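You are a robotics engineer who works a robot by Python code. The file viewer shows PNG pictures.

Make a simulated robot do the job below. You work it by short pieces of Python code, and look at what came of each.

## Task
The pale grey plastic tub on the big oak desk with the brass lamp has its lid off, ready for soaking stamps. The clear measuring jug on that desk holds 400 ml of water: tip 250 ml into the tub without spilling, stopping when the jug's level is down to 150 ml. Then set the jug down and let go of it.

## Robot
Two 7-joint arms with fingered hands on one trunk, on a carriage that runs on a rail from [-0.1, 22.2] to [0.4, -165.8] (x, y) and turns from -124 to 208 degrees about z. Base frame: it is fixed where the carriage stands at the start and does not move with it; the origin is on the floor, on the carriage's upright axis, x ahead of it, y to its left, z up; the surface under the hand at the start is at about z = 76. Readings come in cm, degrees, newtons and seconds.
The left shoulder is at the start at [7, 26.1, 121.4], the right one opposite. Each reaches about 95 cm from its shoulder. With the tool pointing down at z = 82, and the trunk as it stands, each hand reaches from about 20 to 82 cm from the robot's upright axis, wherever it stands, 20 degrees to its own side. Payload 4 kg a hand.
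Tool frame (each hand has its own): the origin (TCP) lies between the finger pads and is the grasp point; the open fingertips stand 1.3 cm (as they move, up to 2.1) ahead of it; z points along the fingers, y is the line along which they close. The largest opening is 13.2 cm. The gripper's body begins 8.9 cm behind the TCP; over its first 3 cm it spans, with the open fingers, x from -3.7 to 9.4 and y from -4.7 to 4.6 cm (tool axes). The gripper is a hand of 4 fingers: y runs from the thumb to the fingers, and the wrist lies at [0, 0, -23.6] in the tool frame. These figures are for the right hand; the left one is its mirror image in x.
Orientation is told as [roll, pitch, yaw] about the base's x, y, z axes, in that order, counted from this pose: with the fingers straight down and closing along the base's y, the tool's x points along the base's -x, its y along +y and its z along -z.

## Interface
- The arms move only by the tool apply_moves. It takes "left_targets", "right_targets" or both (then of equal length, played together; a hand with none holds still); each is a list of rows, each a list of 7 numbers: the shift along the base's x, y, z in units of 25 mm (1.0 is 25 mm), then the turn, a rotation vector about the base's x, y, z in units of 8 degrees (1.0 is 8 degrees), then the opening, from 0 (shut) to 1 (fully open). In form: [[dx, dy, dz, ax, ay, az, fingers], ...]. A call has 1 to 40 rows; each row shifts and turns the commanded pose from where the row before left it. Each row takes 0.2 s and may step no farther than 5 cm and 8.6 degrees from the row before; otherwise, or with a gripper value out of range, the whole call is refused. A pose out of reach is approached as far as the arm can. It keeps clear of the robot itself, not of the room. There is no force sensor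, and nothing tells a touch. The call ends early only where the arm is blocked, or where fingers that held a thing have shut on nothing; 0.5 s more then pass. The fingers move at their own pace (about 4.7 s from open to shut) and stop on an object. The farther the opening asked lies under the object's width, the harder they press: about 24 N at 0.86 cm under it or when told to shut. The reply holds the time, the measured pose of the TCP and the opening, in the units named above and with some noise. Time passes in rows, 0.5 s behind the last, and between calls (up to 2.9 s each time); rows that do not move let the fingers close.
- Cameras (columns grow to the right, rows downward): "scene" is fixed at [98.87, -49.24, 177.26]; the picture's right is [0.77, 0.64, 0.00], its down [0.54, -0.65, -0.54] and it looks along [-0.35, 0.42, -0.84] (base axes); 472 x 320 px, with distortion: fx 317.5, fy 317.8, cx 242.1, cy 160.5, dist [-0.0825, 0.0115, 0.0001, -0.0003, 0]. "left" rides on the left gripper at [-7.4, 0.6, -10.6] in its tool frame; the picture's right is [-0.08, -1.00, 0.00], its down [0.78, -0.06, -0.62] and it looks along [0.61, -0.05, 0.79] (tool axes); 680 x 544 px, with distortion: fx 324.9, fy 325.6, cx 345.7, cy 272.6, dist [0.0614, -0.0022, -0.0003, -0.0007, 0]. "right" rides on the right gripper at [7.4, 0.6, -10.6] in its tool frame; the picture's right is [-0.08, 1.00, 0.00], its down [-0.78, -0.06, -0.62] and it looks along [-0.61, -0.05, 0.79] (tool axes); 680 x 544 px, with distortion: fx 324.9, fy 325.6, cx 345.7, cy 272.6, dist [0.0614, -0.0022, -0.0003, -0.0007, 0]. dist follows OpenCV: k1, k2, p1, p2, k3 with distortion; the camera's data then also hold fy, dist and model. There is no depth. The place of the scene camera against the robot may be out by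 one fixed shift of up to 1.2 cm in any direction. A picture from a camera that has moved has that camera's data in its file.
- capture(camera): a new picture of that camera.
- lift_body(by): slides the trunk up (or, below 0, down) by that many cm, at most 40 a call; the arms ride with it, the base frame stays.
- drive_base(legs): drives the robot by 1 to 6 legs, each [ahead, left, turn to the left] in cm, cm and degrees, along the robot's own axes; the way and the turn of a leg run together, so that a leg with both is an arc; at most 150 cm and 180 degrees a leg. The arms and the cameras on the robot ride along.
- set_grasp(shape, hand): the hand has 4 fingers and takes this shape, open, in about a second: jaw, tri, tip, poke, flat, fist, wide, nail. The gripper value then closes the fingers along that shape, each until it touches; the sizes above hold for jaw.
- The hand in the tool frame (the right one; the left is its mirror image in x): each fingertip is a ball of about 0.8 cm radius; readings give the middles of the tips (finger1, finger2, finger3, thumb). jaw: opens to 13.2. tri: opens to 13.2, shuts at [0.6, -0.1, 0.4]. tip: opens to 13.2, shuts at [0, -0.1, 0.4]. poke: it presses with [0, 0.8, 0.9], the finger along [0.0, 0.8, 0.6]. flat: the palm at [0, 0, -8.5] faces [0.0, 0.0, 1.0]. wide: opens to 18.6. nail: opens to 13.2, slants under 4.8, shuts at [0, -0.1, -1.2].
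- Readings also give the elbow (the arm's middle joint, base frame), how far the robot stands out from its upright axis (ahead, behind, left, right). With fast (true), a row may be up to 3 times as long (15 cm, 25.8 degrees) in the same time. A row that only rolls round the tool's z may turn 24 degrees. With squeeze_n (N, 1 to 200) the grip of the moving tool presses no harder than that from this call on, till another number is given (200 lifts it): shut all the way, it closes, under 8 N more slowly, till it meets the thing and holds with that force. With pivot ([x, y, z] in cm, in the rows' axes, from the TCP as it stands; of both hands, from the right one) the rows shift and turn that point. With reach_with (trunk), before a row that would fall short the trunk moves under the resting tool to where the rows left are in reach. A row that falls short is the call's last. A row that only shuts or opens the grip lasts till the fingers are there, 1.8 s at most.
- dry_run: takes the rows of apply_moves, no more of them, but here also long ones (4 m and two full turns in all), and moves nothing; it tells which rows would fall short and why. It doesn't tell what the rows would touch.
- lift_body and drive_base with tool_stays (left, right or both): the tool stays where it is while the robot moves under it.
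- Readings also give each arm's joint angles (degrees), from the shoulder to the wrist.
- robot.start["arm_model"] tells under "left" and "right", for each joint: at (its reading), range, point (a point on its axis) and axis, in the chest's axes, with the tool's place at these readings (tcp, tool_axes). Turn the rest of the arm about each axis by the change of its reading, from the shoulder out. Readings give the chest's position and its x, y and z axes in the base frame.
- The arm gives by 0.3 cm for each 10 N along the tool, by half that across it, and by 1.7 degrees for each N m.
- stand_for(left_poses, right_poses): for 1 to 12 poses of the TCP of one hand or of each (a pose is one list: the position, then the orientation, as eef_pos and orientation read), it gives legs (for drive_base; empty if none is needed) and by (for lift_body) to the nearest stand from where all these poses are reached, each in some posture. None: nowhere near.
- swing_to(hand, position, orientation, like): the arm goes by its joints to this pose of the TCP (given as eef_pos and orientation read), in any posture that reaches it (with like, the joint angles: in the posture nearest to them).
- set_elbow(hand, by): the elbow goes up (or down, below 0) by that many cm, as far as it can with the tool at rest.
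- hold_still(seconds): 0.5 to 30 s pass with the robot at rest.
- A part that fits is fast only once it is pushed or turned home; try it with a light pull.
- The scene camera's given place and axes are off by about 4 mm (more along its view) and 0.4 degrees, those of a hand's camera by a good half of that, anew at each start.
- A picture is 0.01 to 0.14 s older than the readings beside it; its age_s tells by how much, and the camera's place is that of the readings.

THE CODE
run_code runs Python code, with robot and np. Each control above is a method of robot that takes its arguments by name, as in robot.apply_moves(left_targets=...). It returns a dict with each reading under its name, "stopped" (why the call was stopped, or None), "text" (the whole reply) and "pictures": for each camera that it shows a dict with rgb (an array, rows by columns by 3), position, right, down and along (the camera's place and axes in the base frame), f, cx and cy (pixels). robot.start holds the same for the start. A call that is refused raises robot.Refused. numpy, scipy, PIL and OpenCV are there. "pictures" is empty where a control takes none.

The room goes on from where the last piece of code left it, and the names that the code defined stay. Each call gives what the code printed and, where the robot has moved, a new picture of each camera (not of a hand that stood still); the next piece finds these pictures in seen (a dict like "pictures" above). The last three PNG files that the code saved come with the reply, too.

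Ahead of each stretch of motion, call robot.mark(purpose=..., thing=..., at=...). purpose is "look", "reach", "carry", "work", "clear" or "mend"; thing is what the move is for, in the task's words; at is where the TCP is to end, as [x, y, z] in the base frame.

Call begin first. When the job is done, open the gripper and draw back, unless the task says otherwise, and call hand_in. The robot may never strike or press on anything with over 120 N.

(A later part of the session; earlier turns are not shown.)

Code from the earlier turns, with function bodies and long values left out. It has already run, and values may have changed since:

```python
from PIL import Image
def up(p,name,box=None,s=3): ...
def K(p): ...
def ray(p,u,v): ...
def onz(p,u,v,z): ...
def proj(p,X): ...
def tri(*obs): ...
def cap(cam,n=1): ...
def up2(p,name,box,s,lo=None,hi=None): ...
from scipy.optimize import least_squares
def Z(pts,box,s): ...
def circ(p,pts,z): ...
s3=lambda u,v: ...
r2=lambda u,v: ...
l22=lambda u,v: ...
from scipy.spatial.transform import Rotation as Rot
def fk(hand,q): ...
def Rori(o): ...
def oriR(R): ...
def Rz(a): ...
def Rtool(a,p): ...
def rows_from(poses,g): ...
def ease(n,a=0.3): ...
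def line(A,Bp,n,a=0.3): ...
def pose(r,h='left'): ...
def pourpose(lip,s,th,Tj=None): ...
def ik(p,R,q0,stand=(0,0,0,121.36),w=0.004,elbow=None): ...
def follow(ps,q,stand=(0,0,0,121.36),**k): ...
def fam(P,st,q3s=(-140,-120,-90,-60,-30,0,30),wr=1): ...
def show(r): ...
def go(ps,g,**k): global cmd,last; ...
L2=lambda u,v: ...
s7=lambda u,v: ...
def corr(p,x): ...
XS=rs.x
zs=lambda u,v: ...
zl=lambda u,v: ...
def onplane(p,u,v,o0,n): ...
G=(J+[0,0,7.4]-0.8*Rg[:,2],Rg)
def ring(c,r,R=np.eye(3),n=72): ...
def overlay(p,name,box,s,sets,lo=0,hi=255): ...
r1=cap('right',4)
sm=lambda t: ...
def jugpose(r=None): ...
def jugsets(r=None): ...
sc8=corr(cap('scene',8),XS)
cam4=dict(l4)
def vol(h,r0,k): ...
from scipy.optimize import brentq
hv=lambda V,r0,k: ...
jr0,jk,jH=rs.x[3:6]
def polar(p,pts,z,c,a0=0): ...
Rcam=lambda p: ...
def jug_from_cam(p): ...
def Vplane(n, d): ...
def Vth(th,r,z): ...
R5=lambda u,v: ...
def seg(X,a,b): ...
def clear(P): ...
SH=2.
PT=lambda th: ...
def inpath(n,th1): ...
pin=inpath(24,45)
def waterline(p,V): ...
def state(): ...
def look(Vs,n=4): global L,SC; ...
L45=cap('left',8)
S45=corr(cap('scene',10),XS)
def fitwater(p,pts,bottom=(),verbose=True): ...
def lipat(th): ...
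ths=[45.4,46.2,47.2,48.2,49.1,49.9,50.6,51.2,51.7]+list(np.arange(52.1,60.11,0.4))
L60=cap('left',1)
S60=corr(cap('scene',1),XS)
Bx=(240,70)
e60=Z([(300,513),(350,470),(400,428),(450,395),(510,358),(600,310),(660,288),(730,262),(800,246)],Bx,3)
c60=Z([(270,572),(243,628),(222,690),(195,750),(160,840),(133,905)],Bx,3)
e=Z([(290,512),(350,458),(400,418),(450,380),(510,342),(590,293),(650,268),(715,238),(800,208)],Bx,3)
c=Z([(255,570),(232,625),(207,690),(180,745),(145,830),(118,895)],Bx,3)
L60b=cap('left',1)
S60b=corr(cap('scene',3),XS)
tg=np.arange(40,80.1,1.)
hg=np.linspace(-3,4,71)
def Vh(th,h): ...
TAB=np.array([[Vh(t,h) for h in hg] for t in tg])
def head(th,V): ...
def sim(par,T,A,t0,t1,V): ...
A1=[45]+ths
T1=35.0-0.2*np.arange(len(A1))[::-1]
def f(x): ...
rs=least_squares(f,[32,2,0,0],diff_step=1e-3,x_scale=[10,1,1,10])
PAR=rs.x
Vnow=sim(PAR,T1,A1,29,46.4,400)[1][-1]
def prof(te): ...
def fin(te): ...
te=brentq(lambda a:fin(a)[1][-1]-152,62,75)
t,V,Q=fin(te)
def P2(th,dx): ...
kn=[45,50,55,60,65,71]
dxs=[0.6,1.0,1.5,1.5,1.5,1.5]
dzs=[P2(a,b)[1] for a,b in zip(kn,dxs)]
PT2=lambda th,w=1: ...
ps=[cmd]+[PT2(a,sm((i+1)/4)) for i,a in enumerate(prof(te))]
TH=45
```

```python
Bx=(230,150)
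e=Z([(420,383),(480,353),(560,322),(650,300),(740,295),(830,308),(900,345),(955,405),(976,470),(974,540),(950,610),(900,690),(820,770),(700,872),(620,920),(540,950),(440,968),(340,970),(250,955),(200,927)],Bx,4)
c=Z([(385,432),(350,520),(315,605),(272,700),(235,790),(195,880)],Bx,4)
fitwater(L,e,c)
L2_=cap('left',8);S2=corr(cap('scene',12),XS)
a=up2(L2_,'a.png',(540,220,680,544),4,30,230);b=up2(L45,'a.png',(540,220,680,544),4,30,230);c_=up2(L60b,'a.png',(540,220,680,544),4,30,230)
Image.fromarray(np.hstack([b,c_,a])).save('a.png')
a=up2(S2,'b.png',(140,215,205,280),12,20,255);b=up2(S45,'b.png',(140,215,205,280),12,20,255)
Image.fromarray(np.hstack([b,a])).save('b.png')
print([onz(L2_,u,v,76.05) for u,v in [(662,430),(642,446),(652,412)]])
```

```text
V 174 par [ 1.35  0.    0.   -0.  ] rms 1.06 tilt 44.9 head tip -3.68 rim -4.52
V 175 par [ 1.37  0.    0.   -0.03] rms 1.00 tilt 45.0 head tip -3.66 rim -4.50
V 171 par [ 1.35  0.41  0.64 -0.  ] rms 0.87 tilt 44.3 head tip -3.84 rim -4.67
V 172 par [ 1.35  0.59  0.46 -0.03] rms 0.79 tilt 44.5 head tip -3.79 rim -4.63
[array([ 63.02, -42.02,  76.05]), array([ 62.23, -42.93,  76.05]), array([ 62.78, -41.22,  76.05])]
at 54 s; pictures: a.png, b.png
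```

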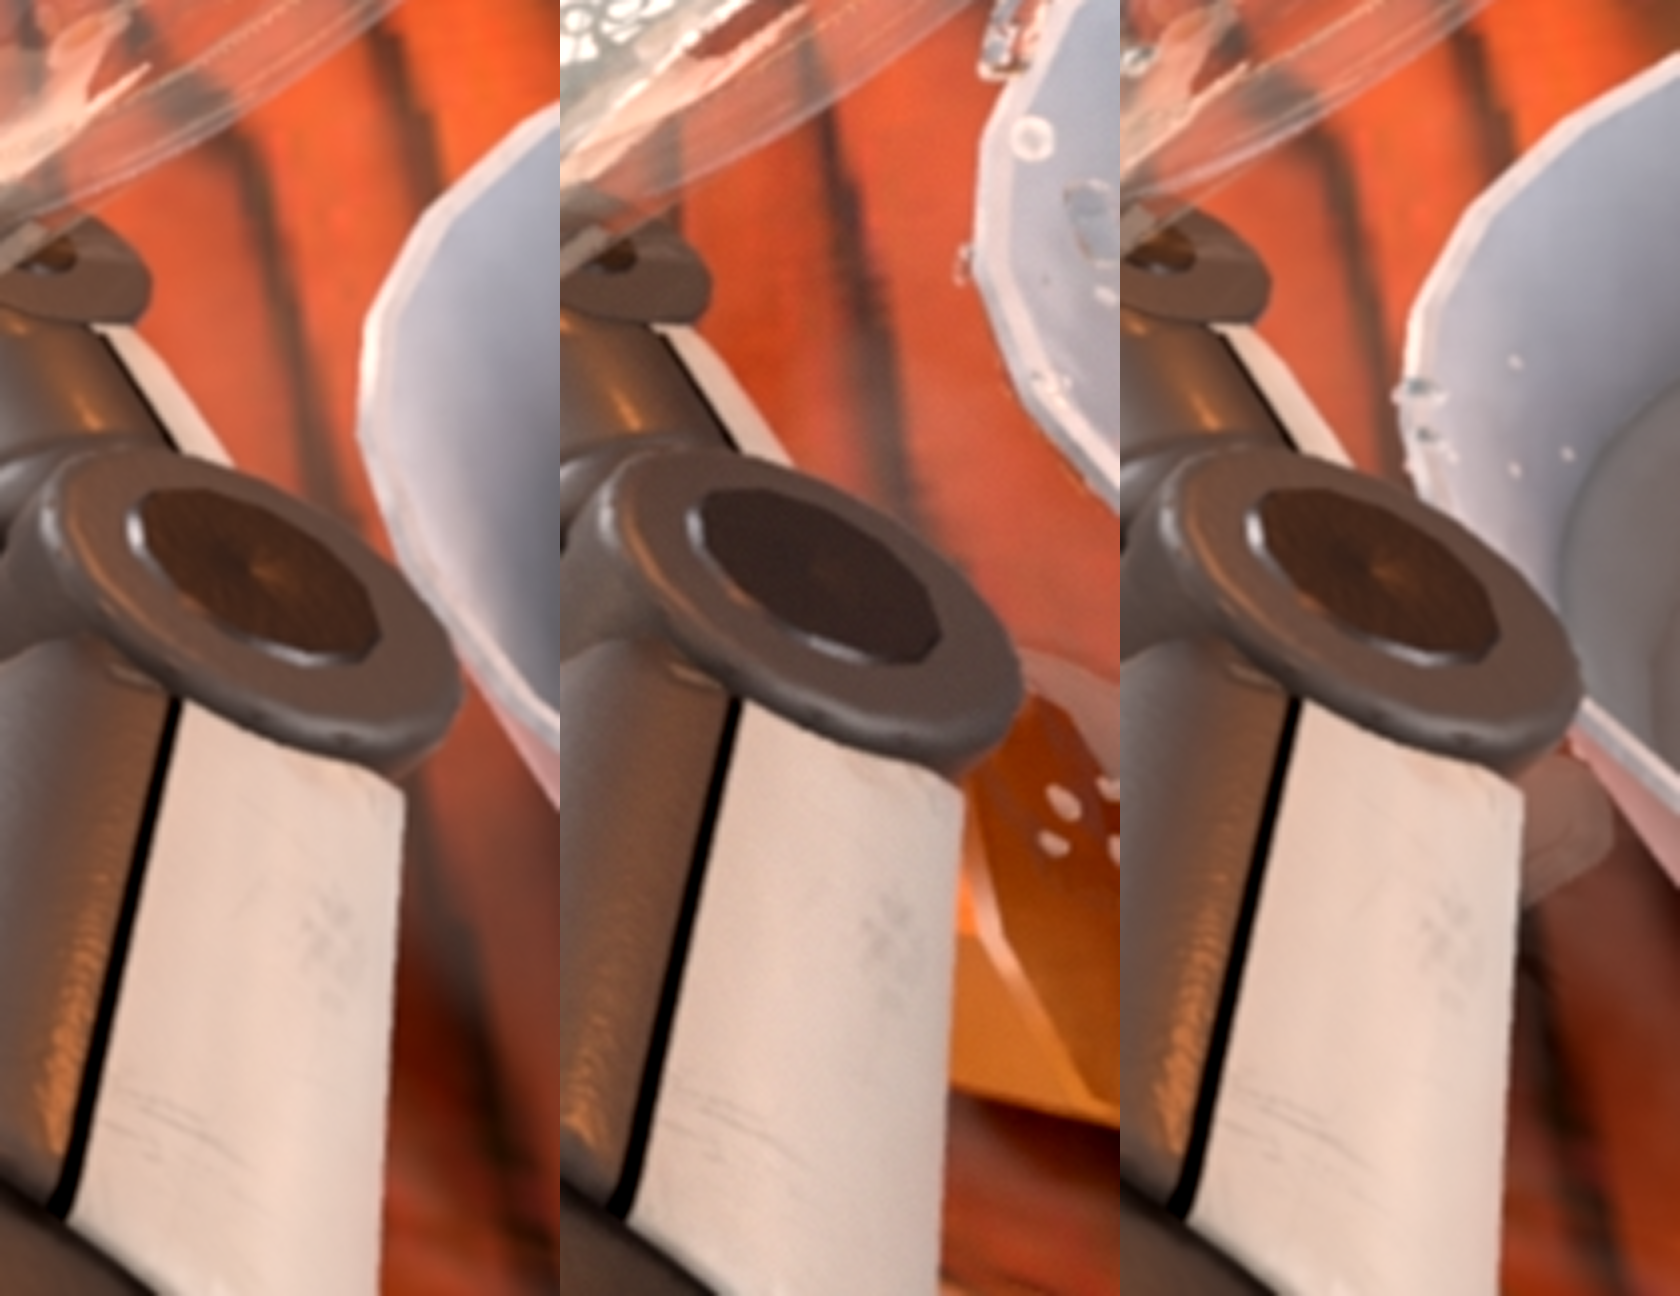

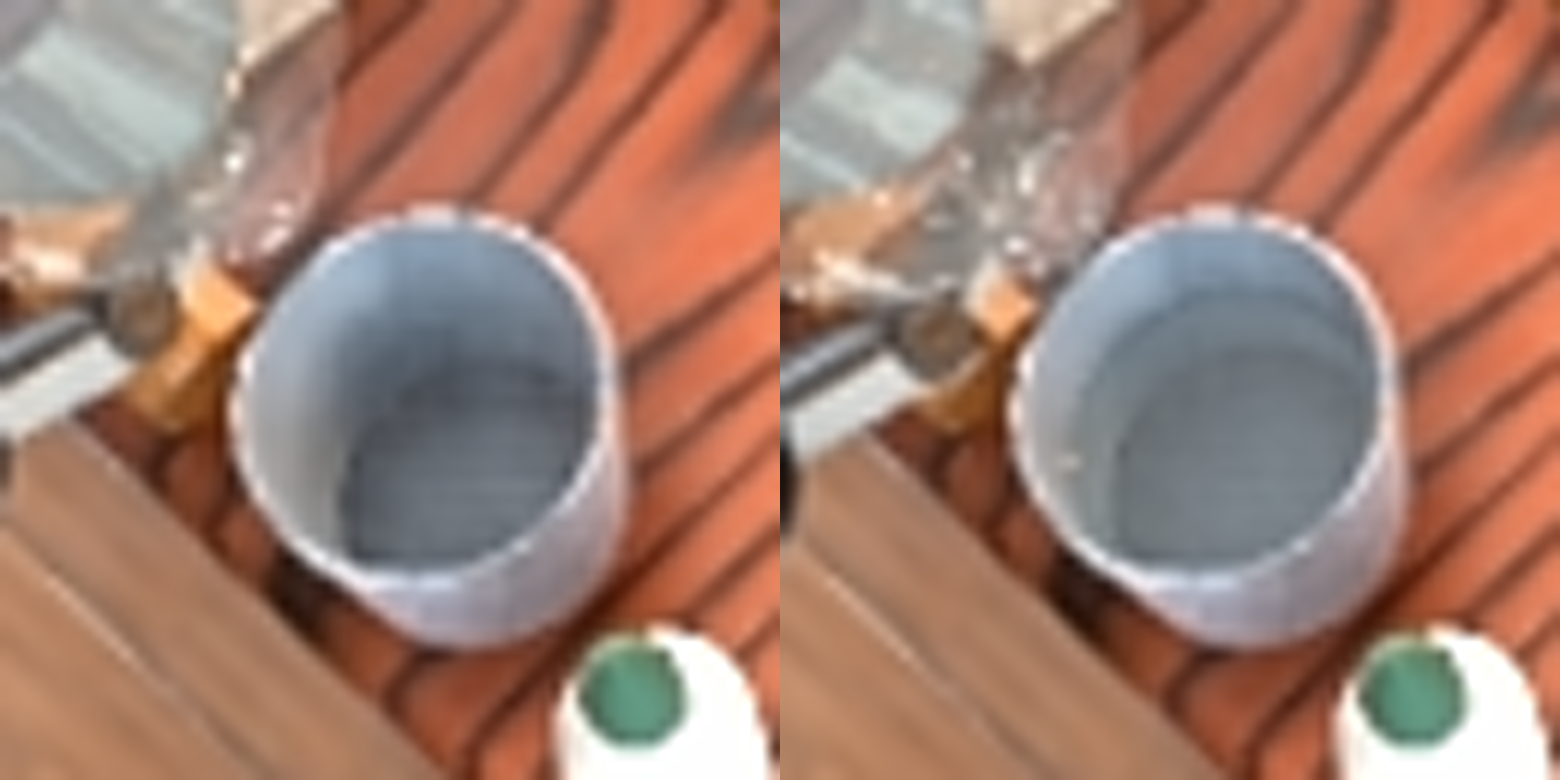

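```python
o,R=jug_from_cam(L2_)
mks=np.array([o+R@[(jr0+jk*hv(V,jr0,jk)+.2)*np.cos(a),(jr0+jk*hv(V,jr0,jk)+.2)*np.sin(a),hv(V,jr0,jk)] for V in (125,250,375,500,625) for a in np.radians([68,77,86])])
overlay(L2_,'a.png',(235,160,485,420),5.5,[(ring(o,jr0,R,36),(0,255,0)),(mks,(0,255,255))],80,220)
up2(L2_,'b.png',(320,195,430,275),12,70,230)
print(cam4['position'],Rcam(cam4)[2],Rcam(L2_)[2])
```

```text
[83.88 36.06 94.07] [ 0.07 -0.52 -0.85] [-0.62 -0.57 -0.54]
at 54 s; pictures: a.png, b.png
```

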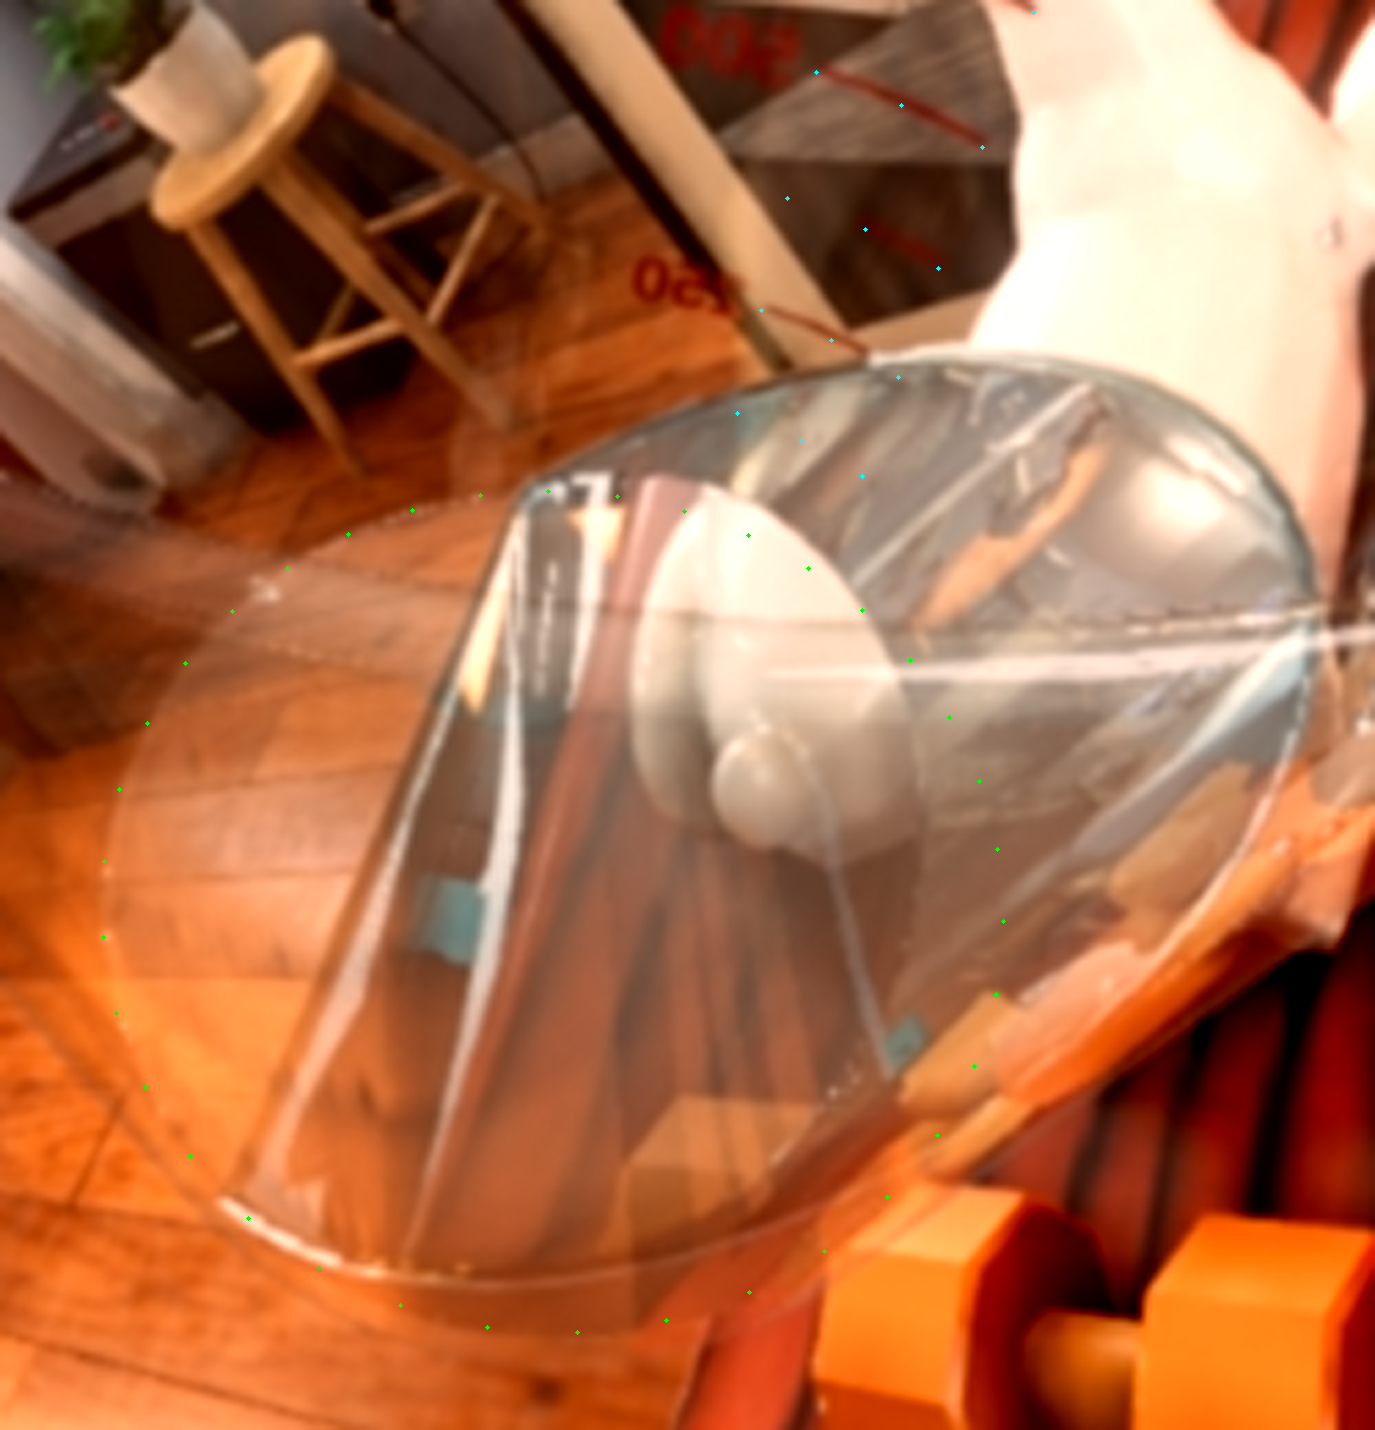

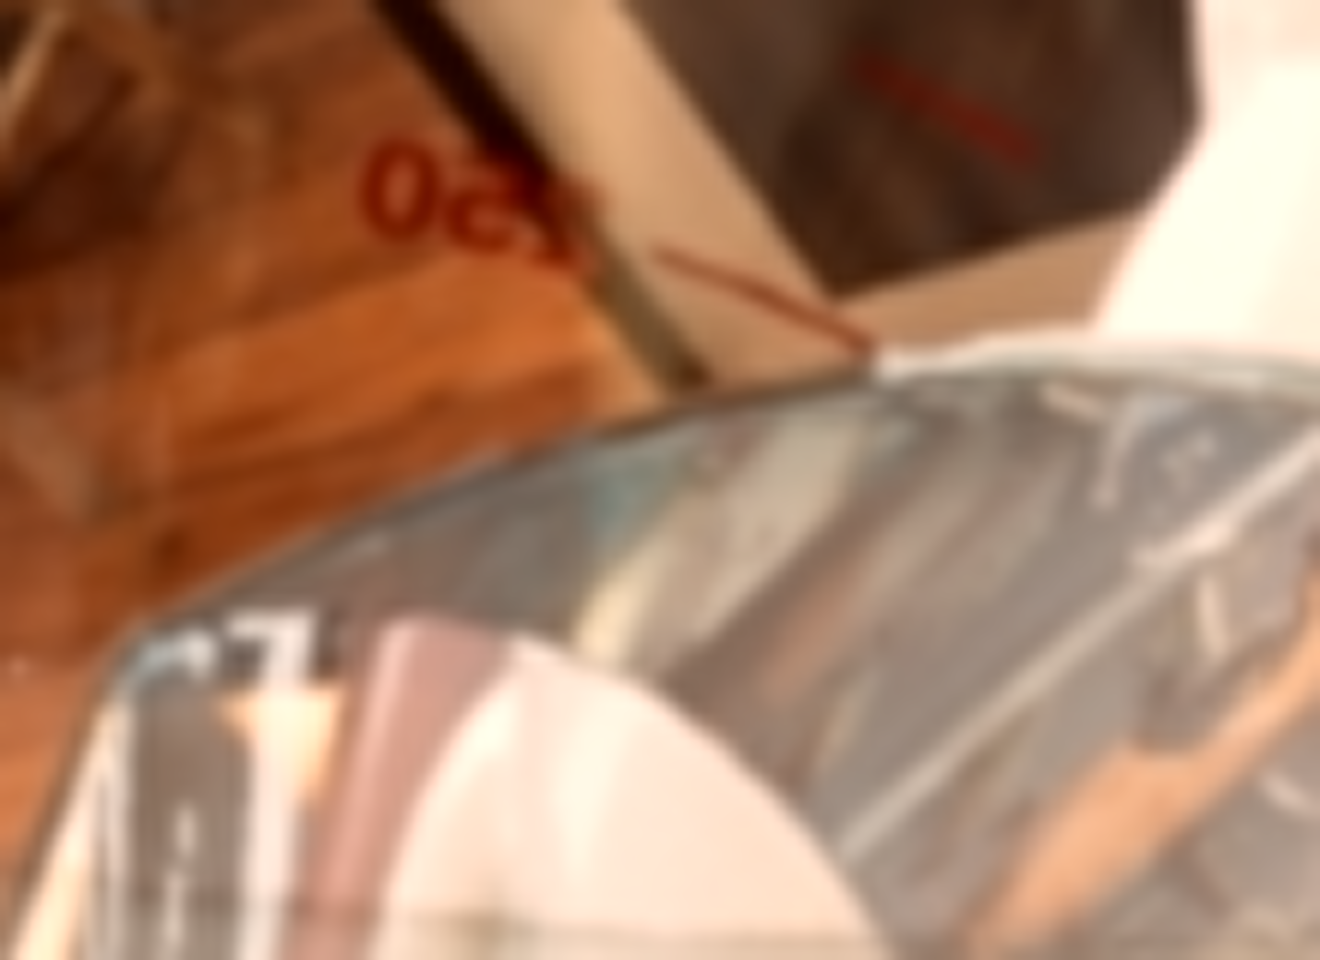

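```python
Bs=(140,215)
bot=Z([(338,520),(345,470),(372,420),(420,382),(480,364),(540,368),(585,390)],Bs,12)
wt=Z([(288,470),(292,410),(320,350),(370,308),(440,288),(510,295),(565,325)],Bs,12)
ri=Z([(250,410),(275,320),(335,255),(430,222),(520,245),(585,315),(600,390),(575,480),(500,550),(410,572),(320,545),(268,480)],Bs,12)
ct=circ(S45,ri,85.25)[0];print('rim',ct,'bottom',circ(S45,bot,76.25))
rb=np.mean([np.linalg.norm(onz(S45,u,v,76.25)[:2]-ct[:2]) for u,v in bot]);print('rb',rb)
rt=lambda z:rb+(ct[2]-rb)*(z-76.25)/9
zw=brentq(lambda z:np.mean([np.linalg.norm(onz(S2,u,v,z)[:2]-ct[:2]) for u,v in wt])-rt(z),76,85);print('level',zw,'V',vol(zw-76.25,rb,(ct[2]-rb)/9))
A2=[60.1];TH=60.1;A2+=prof(te);TH=45;T2=53.5-0.2*np.arange(len(A2))[::-1]
TT=np.r_[T1,T2];AA=np.r_[A1,A2]
def sim2(par,T,A,t0,t1,V,mode):
    ts_=np.arange(t0,t1,0.025);out=[];Q=[];th_=np.interp(ts_-0.25,T,A)+par[2]
    for th in th_:
        h=head(th,V);s_,c_=np.sin(np.radians(th)),np.cos(np.radians(th))
        if mode=='r': h-=par[4]*s_
        if mode=='sill': h-=max(0,par[4]*(th-60)/8)
        q=par[0]*max(0,h)**par[1]*(np.exp(-par[4]*(th-60)/8) if mode=='C' else 1);V-=q*0.025;out.append(V);Q.append(q)
    return ts_,np.array(out),np.array(Q)
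MOD=[]
for mode in ('bias','r','sill','C'):
    def f(x):
        t,V,_=sim2(x,TT,AA,29,54,400,mode);return np.r_[(np.interp([37,40,43.1],t,V)+x[3]-[323,294,282])/3,(V[-1]-169)/1,(x[1]-2)/0.4,x[2]/1.0,x[3]/15,x[4]/0.5]
    rs=least_squares(f,[35,2,0.1,1,0.1],diff_step=1e-3,x_scale=[10,1,1,10,1]);MOD.append((rs.x,mode));print(mode,rs.x,rs.fun,sim2(rs.x,TT,AA,29,51.9,400,mode)[2][-1])
def prof3(tp):
    return list(45+(tp-45)*np.array([.03,.1,.21,.34,.47,.59,.69,.775,.84,.89,.925,.952,.972,.985,.993,.997,1]))+list(tp-(tp-45)*np.array([.1,.25,.42,.58,.72,.84,.93,.98,1]))
for tp in (69.5,70,70.5,71,71.5):
    A=[45]+prof3(tp);o=[sim2(x,0.2*np.arange(len(A)),A,0,6,169,m) for x,m in MOD];print(tp,[round(a[1][-1],1) for a in o],[round(a[2].max()) for a in o])
```

```text
rim [ 66.82 -41.22   4.36] bottom (array([ 67.02, -41.42,   3.96]), np.float64(0.03))
rb 3.7840199529858767
level 81.529822870179 V 259.4617993229347
bias [ 25.37   2.05  -0.28 -14.52   0.  ] [ 0.1   0.56 -0.47 -0.07  0.14 -0.28 -0.97  0.  ] 13.265000489990532
r [ 29.     1.97   0.01 -14.26   0.12] [-0.05  0.54 -0.3  -0.06 -0.07  0.01 -0.95  0.23] 13.08441395575915
sill [34.48  2.01 -0.1   0.17  0.18] [-0.11  0.33 -0.22 -0.01  0.03 -0.1   0.01  0.35] 11.174161263150285
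C [30.35  2.01 -0.14 -4.48  0.29] [-0.05  0.43 -0.31 -0.03  0.03 -0.14 -0.3   0.57] 12.725003908143444
69.5 [np.float64(150.9), np.float64(151.2), np.float64(153.8), np.float64(151.5)] [14, 14, 12, 13]
70 [np.float64(147.2), np.float64(147.5), np.float64(150.5), np.float64(148.3)] [16, 16, 14, 15]
70.5 [np.float64(143.3), np.float64(143.5), np.float64(147.0), np.float64(145.0)] [19, 19, 16, 17]
71 [np.float64(139.1), np.float64(139.3), np.float64(143.3), np.float64(141.5)] [21, 21, 18, 19]
71.5 [np.float64(134.7), np.float64(134.8), np.float64(139.3), np.float64(137.9)] [24, 24, 21, 21]
at 54 s; pictures: none, as the robot has not moved
```

```python
B1=(160,120)
tr1=Z([(197,870),(215,820),(270,783),(340,777),(420,798),(490,848),(520,910),(500,970),(440,1003),(360,1006),(280,980),(220,930)],B1,5)
tb1=Z([(345,642),(385,620),(430,616),(480,628),(525,662),(550,705)],B1,5)
for z in (85,85.3,85.6):
    c=circ(r1,tr1,z)[0];X=np.array([onz(r1,u,v,76.0)[:2] for u,v in tb1]);print(z,c,np.linalg.norm(X-c[:2],axis=1))
tbs=Z([(400,622),(450,643),(510,645),(570,617),(612,565),(628,510)],Bs,12)
print('outer base scene',circ(S45,tbs,76.0),[round(np.linalg.norm(onz(S45,u,v,76)[:2]-ct[:2]),2) for u,v in tbs])
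Bh=(540,220)
rimo=Z([(558,57),(450,122),(355,205),(295,305),(285,420),(470,725),(555,805)],Bh,4)
wh=Z([(558,360),(500,412),(458,487),(440,565),(443,615)],Bh,4)
for zr in (85.0,85.3):
    X=np.array([onz(L2_,u,v,zr)[:2] for u,v in rimo]);r=least_squares(lambda c:np.linalg.norm(X-c,axis=1)-4.65,[67,-41]);print(zr,r.x,r.fun.std())
    for z in (80,80.5,81,81.5,82): print('  ',z,np.array([np.linalg.norm(onz(L2_,u,v,z)[:2]-r.x) for u,v in wh]))
up2(L2_,'a.png',(600,230,680,430),7,80,220)
overlay(S2,'b.png',(155,228,200,272),24,[(ring([66.82,-41.22,81.5],4.12,n=24),(255,0,0)),(ring([66.82,-41.22,80.7],4.15,n=24),(0,255,0))],80,220)
```

```text
85 [ 67.07 -41.29   4.6 ] [3.86 4.04 4.15 4.23 4.1  3.99]
85.3 [ 66.81 -41.12   4.56] [3.74 3.8  3.85 3.92 3.83 3.82]
85.6 [ 66.54 -40.96   4.53] [3.63 3.58 3.56 3.61 3.56 3.67]
outer base scene (array([ 67.12, -41.35,   3.68]), np.float64(0.02)) [np.float64(3.87), np.float64(3.9), np.float64(4.01), np.float64(4.02), np.float64(3.92), np.float64(3.83)]
85.0 [ 67.4  -41.24] 0.02693717466799337
   80 [4.6  4.5  4.34 4.24 4.19]
   80.5 [4.37 4.31 4.21 4.17 4.14]
   81 [4.16 4.14 4.09 4.1  4.11]
   81.5 [3.95 3.97 3.98 4.04 4.08]
   82 [3.75 3.82 3.89 4.   4.06]
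85.3 [ 67.46 -41.42] 0.03979859945765708
   80 [4.77 4.66 4.47 4.34 4.27]
   80.5 [4.54 4.47 4.33 4.26 4.21]
   81 [4.32 4.28 4.2  4.18 4.16]
   81.5 [4.11 4.11 4.09 4.11 4.13]
   82 [3.91 3.96 3.99 4.06 4.1 ]
at 54 s; pictures: a.png, b.png
```

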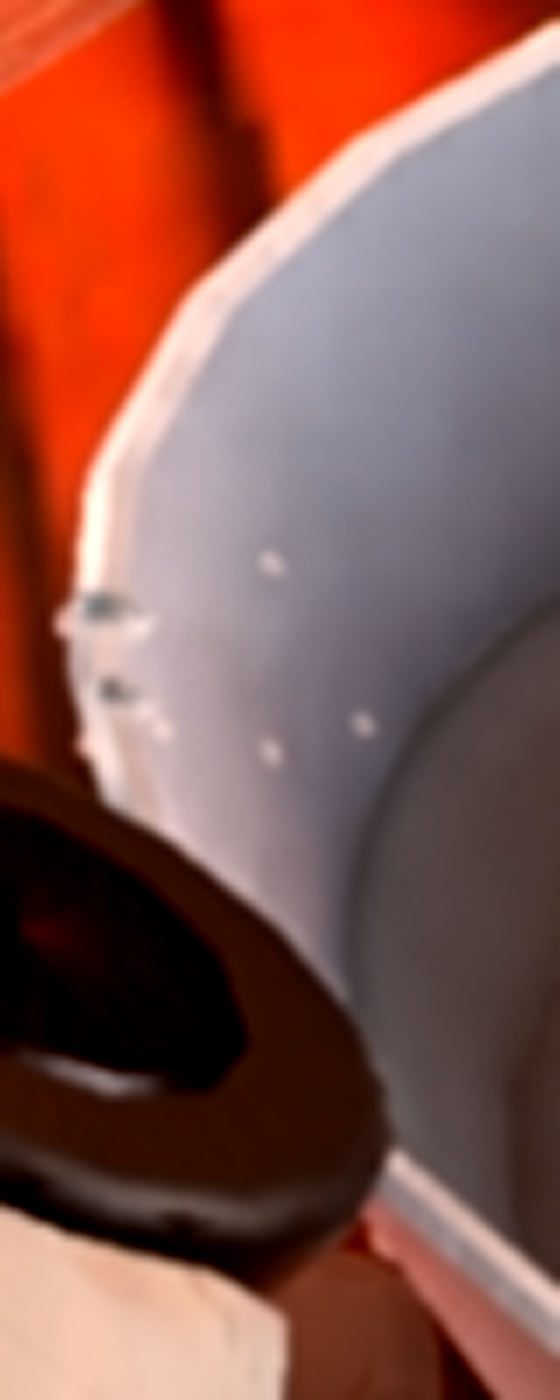

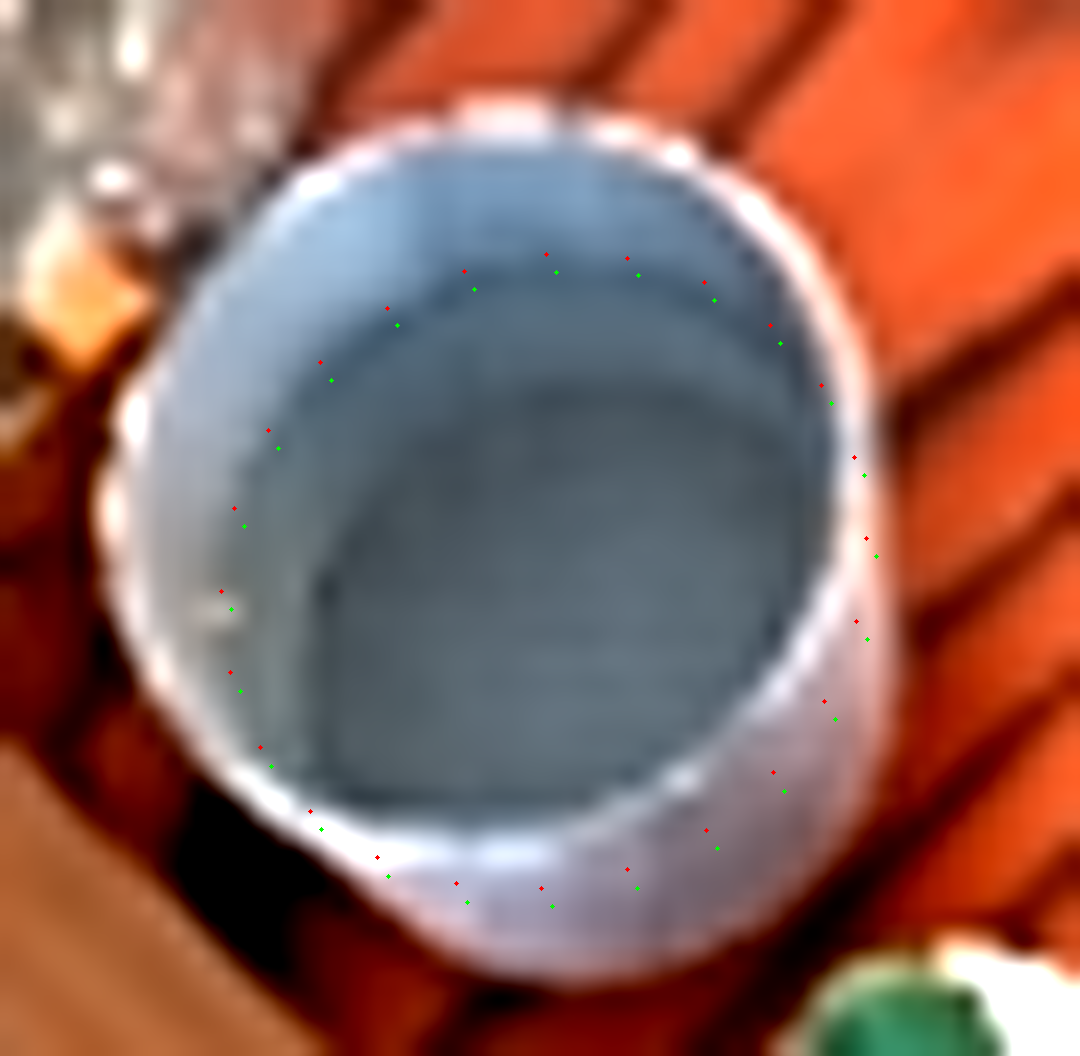

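```python
robot.mark(purpose='work',thing='tip the last of the 250 ml from the jug into the tub',at=[float(x) for x in PT2(45)[0]])
ps=[cmd]+[PT2(a) for a in prof3(69.5)]
r=go(ps,0);TH=45
look([175,150,125])
up2(L,'c.png',(230,150,560,420),4,70,240)
```

```text
None t 59.4 [55.72, -42.2, 92.52] [84.2, -46.8, 31.5] w 10.72 
 q [89.0, 36.9, -129.4, 38.5, -134.1, 108.1, -15.9] elbow [38.57, -66.59, 111.93] base [0.17, -113.64, -0.0] [0.25, -113.4, 114.54]
tilt 44.95 side -0.18 lip [ 65.4  -41.3   92.49]
at 59 s; pictures: scene, a.png, b.png, c.png
```

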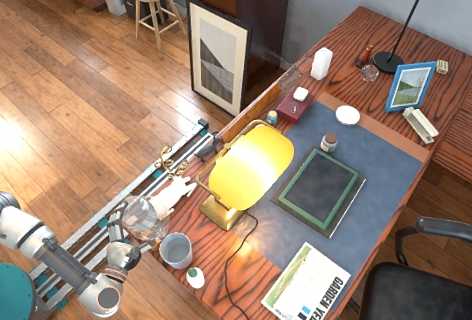

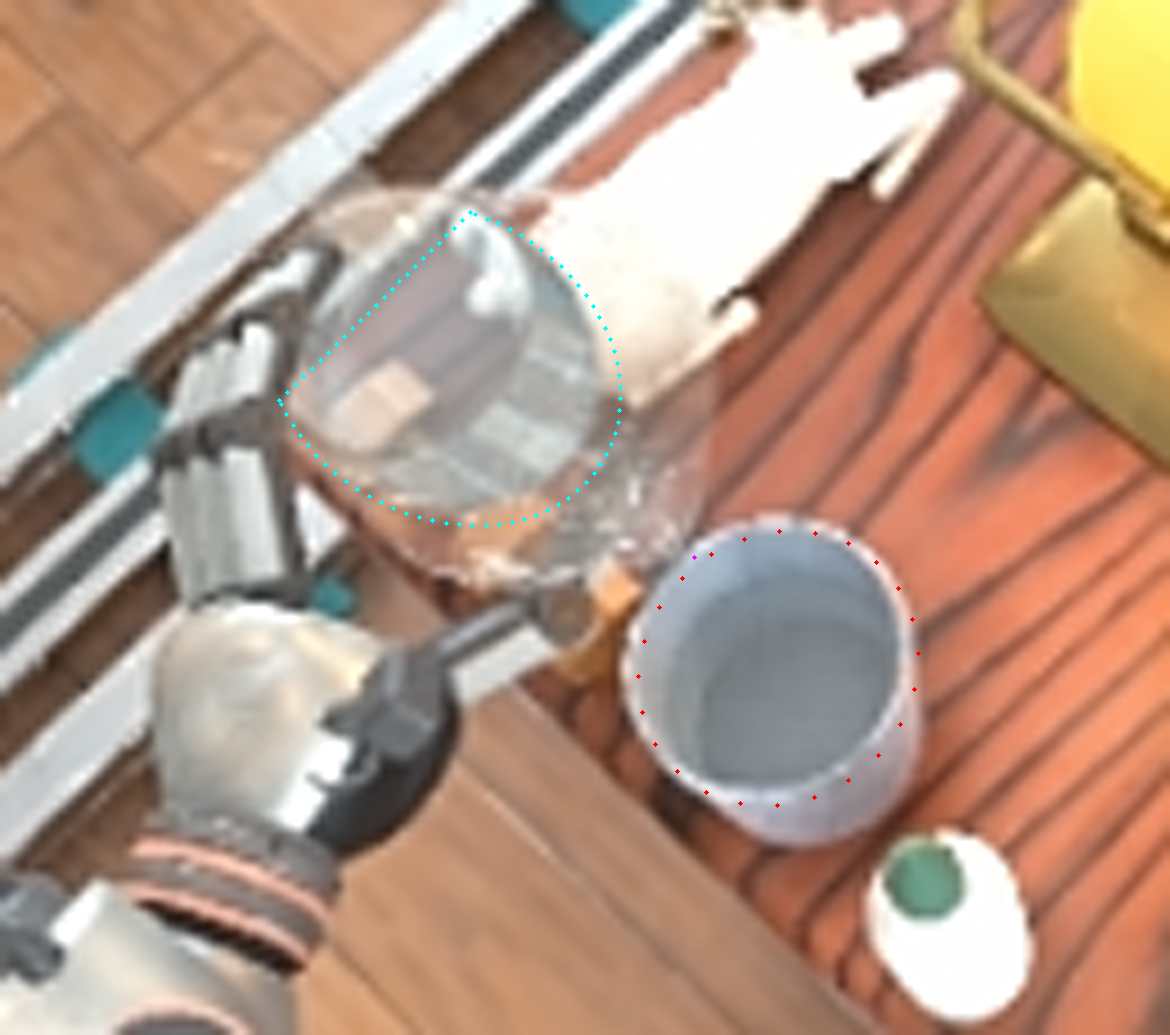

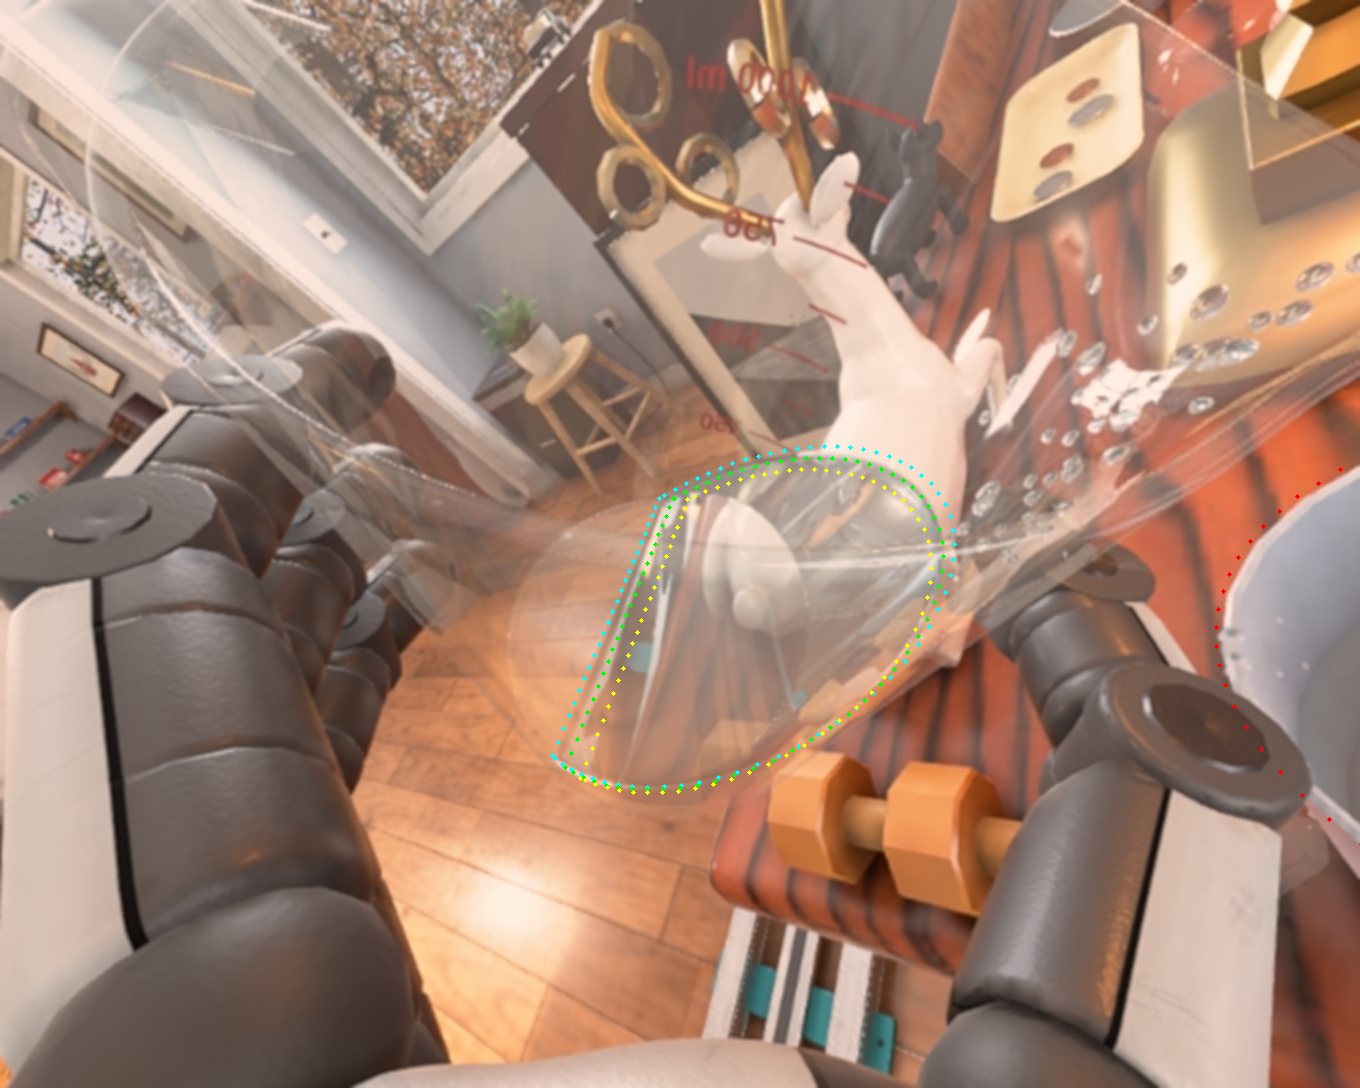

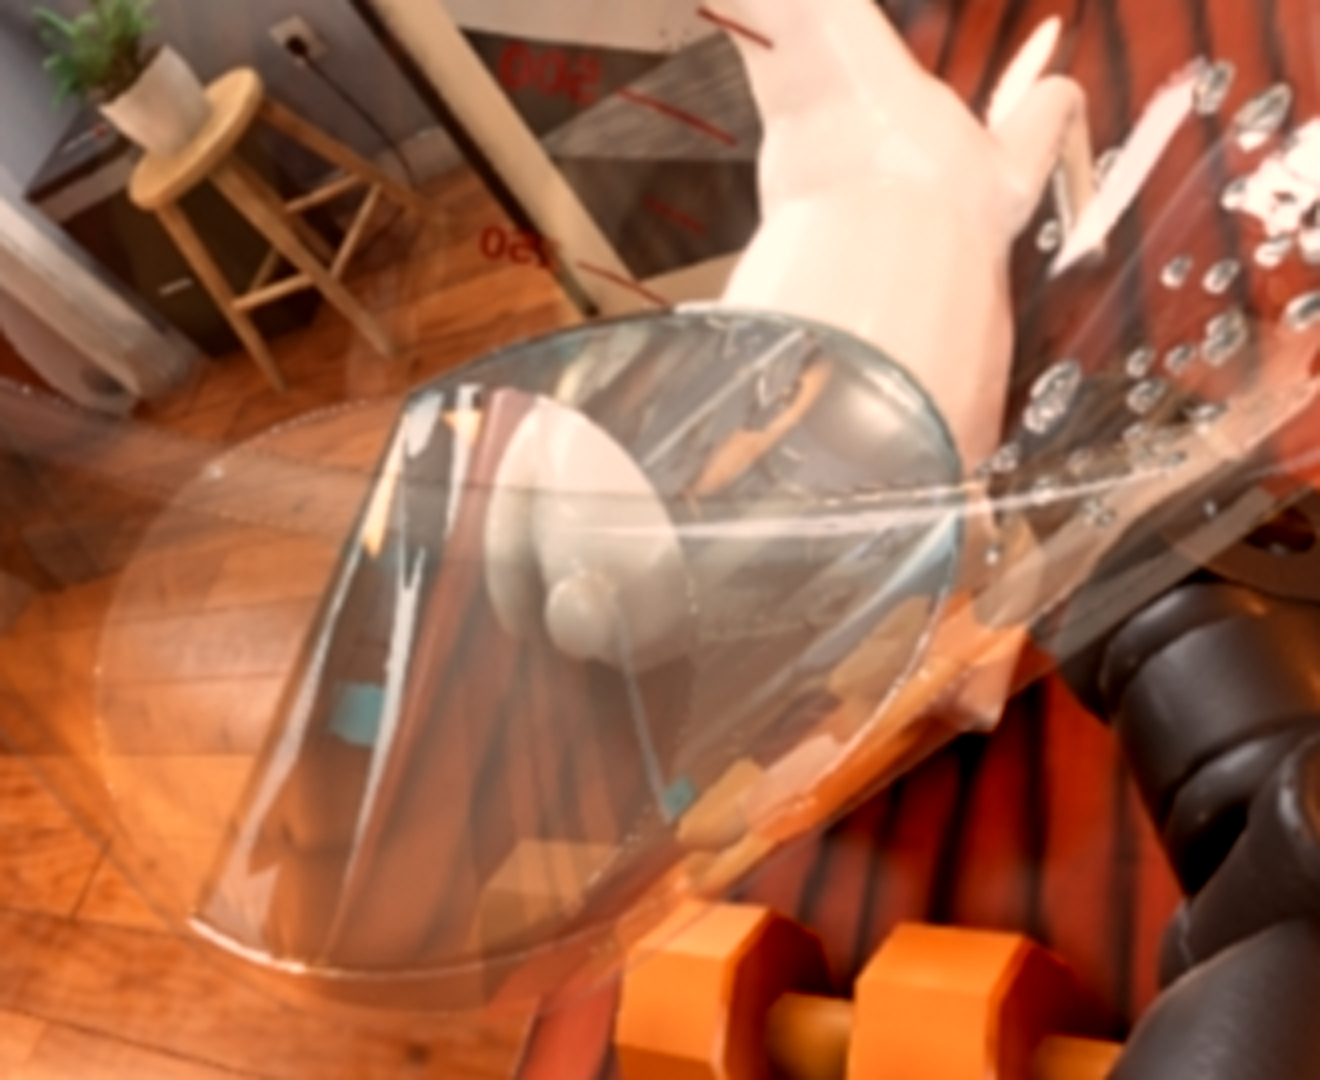

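```python
e=Z([(430,381),(480,357),(560,330),(650,310),(740,306),(820,321),(890,358),(940,415),(961,475),(959,545),(938,615),(890,700),(815,775),(700,875),(620,923),(540,953),(440,971),(340,974),(250,958)],Bx,4)
c=Z([(393,432),(358,520),(324,605),(283,700),(246,790),(207,880)],Bx,4)
v=fitwater(L,e,c);assert 142<np.mean(v)<163
robot.mark(purpose='carry',thing='clear measuring jug',at=[float(x) for x in G[0]])
dd=cmd[0]-pin[-1][0];n=len(pin)
ps=[(p+dd*(1-sm(i/(n-1))),R) for i,(p,R) in enumerate(pin[::-1])]
print(np.degrees(Rot.from_matrix(ps[0][1]@cmd[1].T).magnitude()),min(min(clear(P).values()) for P in ps))
print(robot.dry_run(left_targets=rows_from(ps,0))['text'][:60])
r=go(ps,0)
L9=cap('left',6);S9=corr(cap('scene',10),XS)
overlay(L9,'a.png',(215,190,465,430),5,[(waterline(L9,150)[::3],(0,255,0))],70,220)
a=up2(S9,'b.png',(120,195,215,295),8,20,255);b=up2(sc8,'b.png',(120,195,215,295),8,20,255)
Image.fromarray(np.hstack([b,a])).save('b.png')
```

```text
V 164 par [ 1.22  0.    0.   -0.  ] rms 1.51 tilt 45.0 head tip -3.79 rim -4.63
V 166 par [ 1.25  0.    0.   -0.05] rms 1.45 tilt 45.0 head tip -3.76 rim -4.60
V 159 par [ 1.24  0.61  1.4  -0.  ] rms 0.81 tilt 43.6 head tip -4.13 rim -4.95
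V 160 par [ 1.24  0.78  1.22 -0.03] rms 0.74 tilt 43.8 head tip -4.08 rim -4.90
0.0 2.2
every row is in reach
left fingertips at the last pose, as n
None t 64.6 [53.15, -58.41, 112.87] [-0.6, -70.0, 62.7] w 10.67 
 q [136.4, 67.6, -123.0, 120.1, -139.8, 109.1, 6.0] elbow [19.86, -53.82, 125.35] base [0.17, -113.64, -0.0] [0.32, -113.38, 114.33]
at 65 s; pictures: scene, left, a.png, b.png
```

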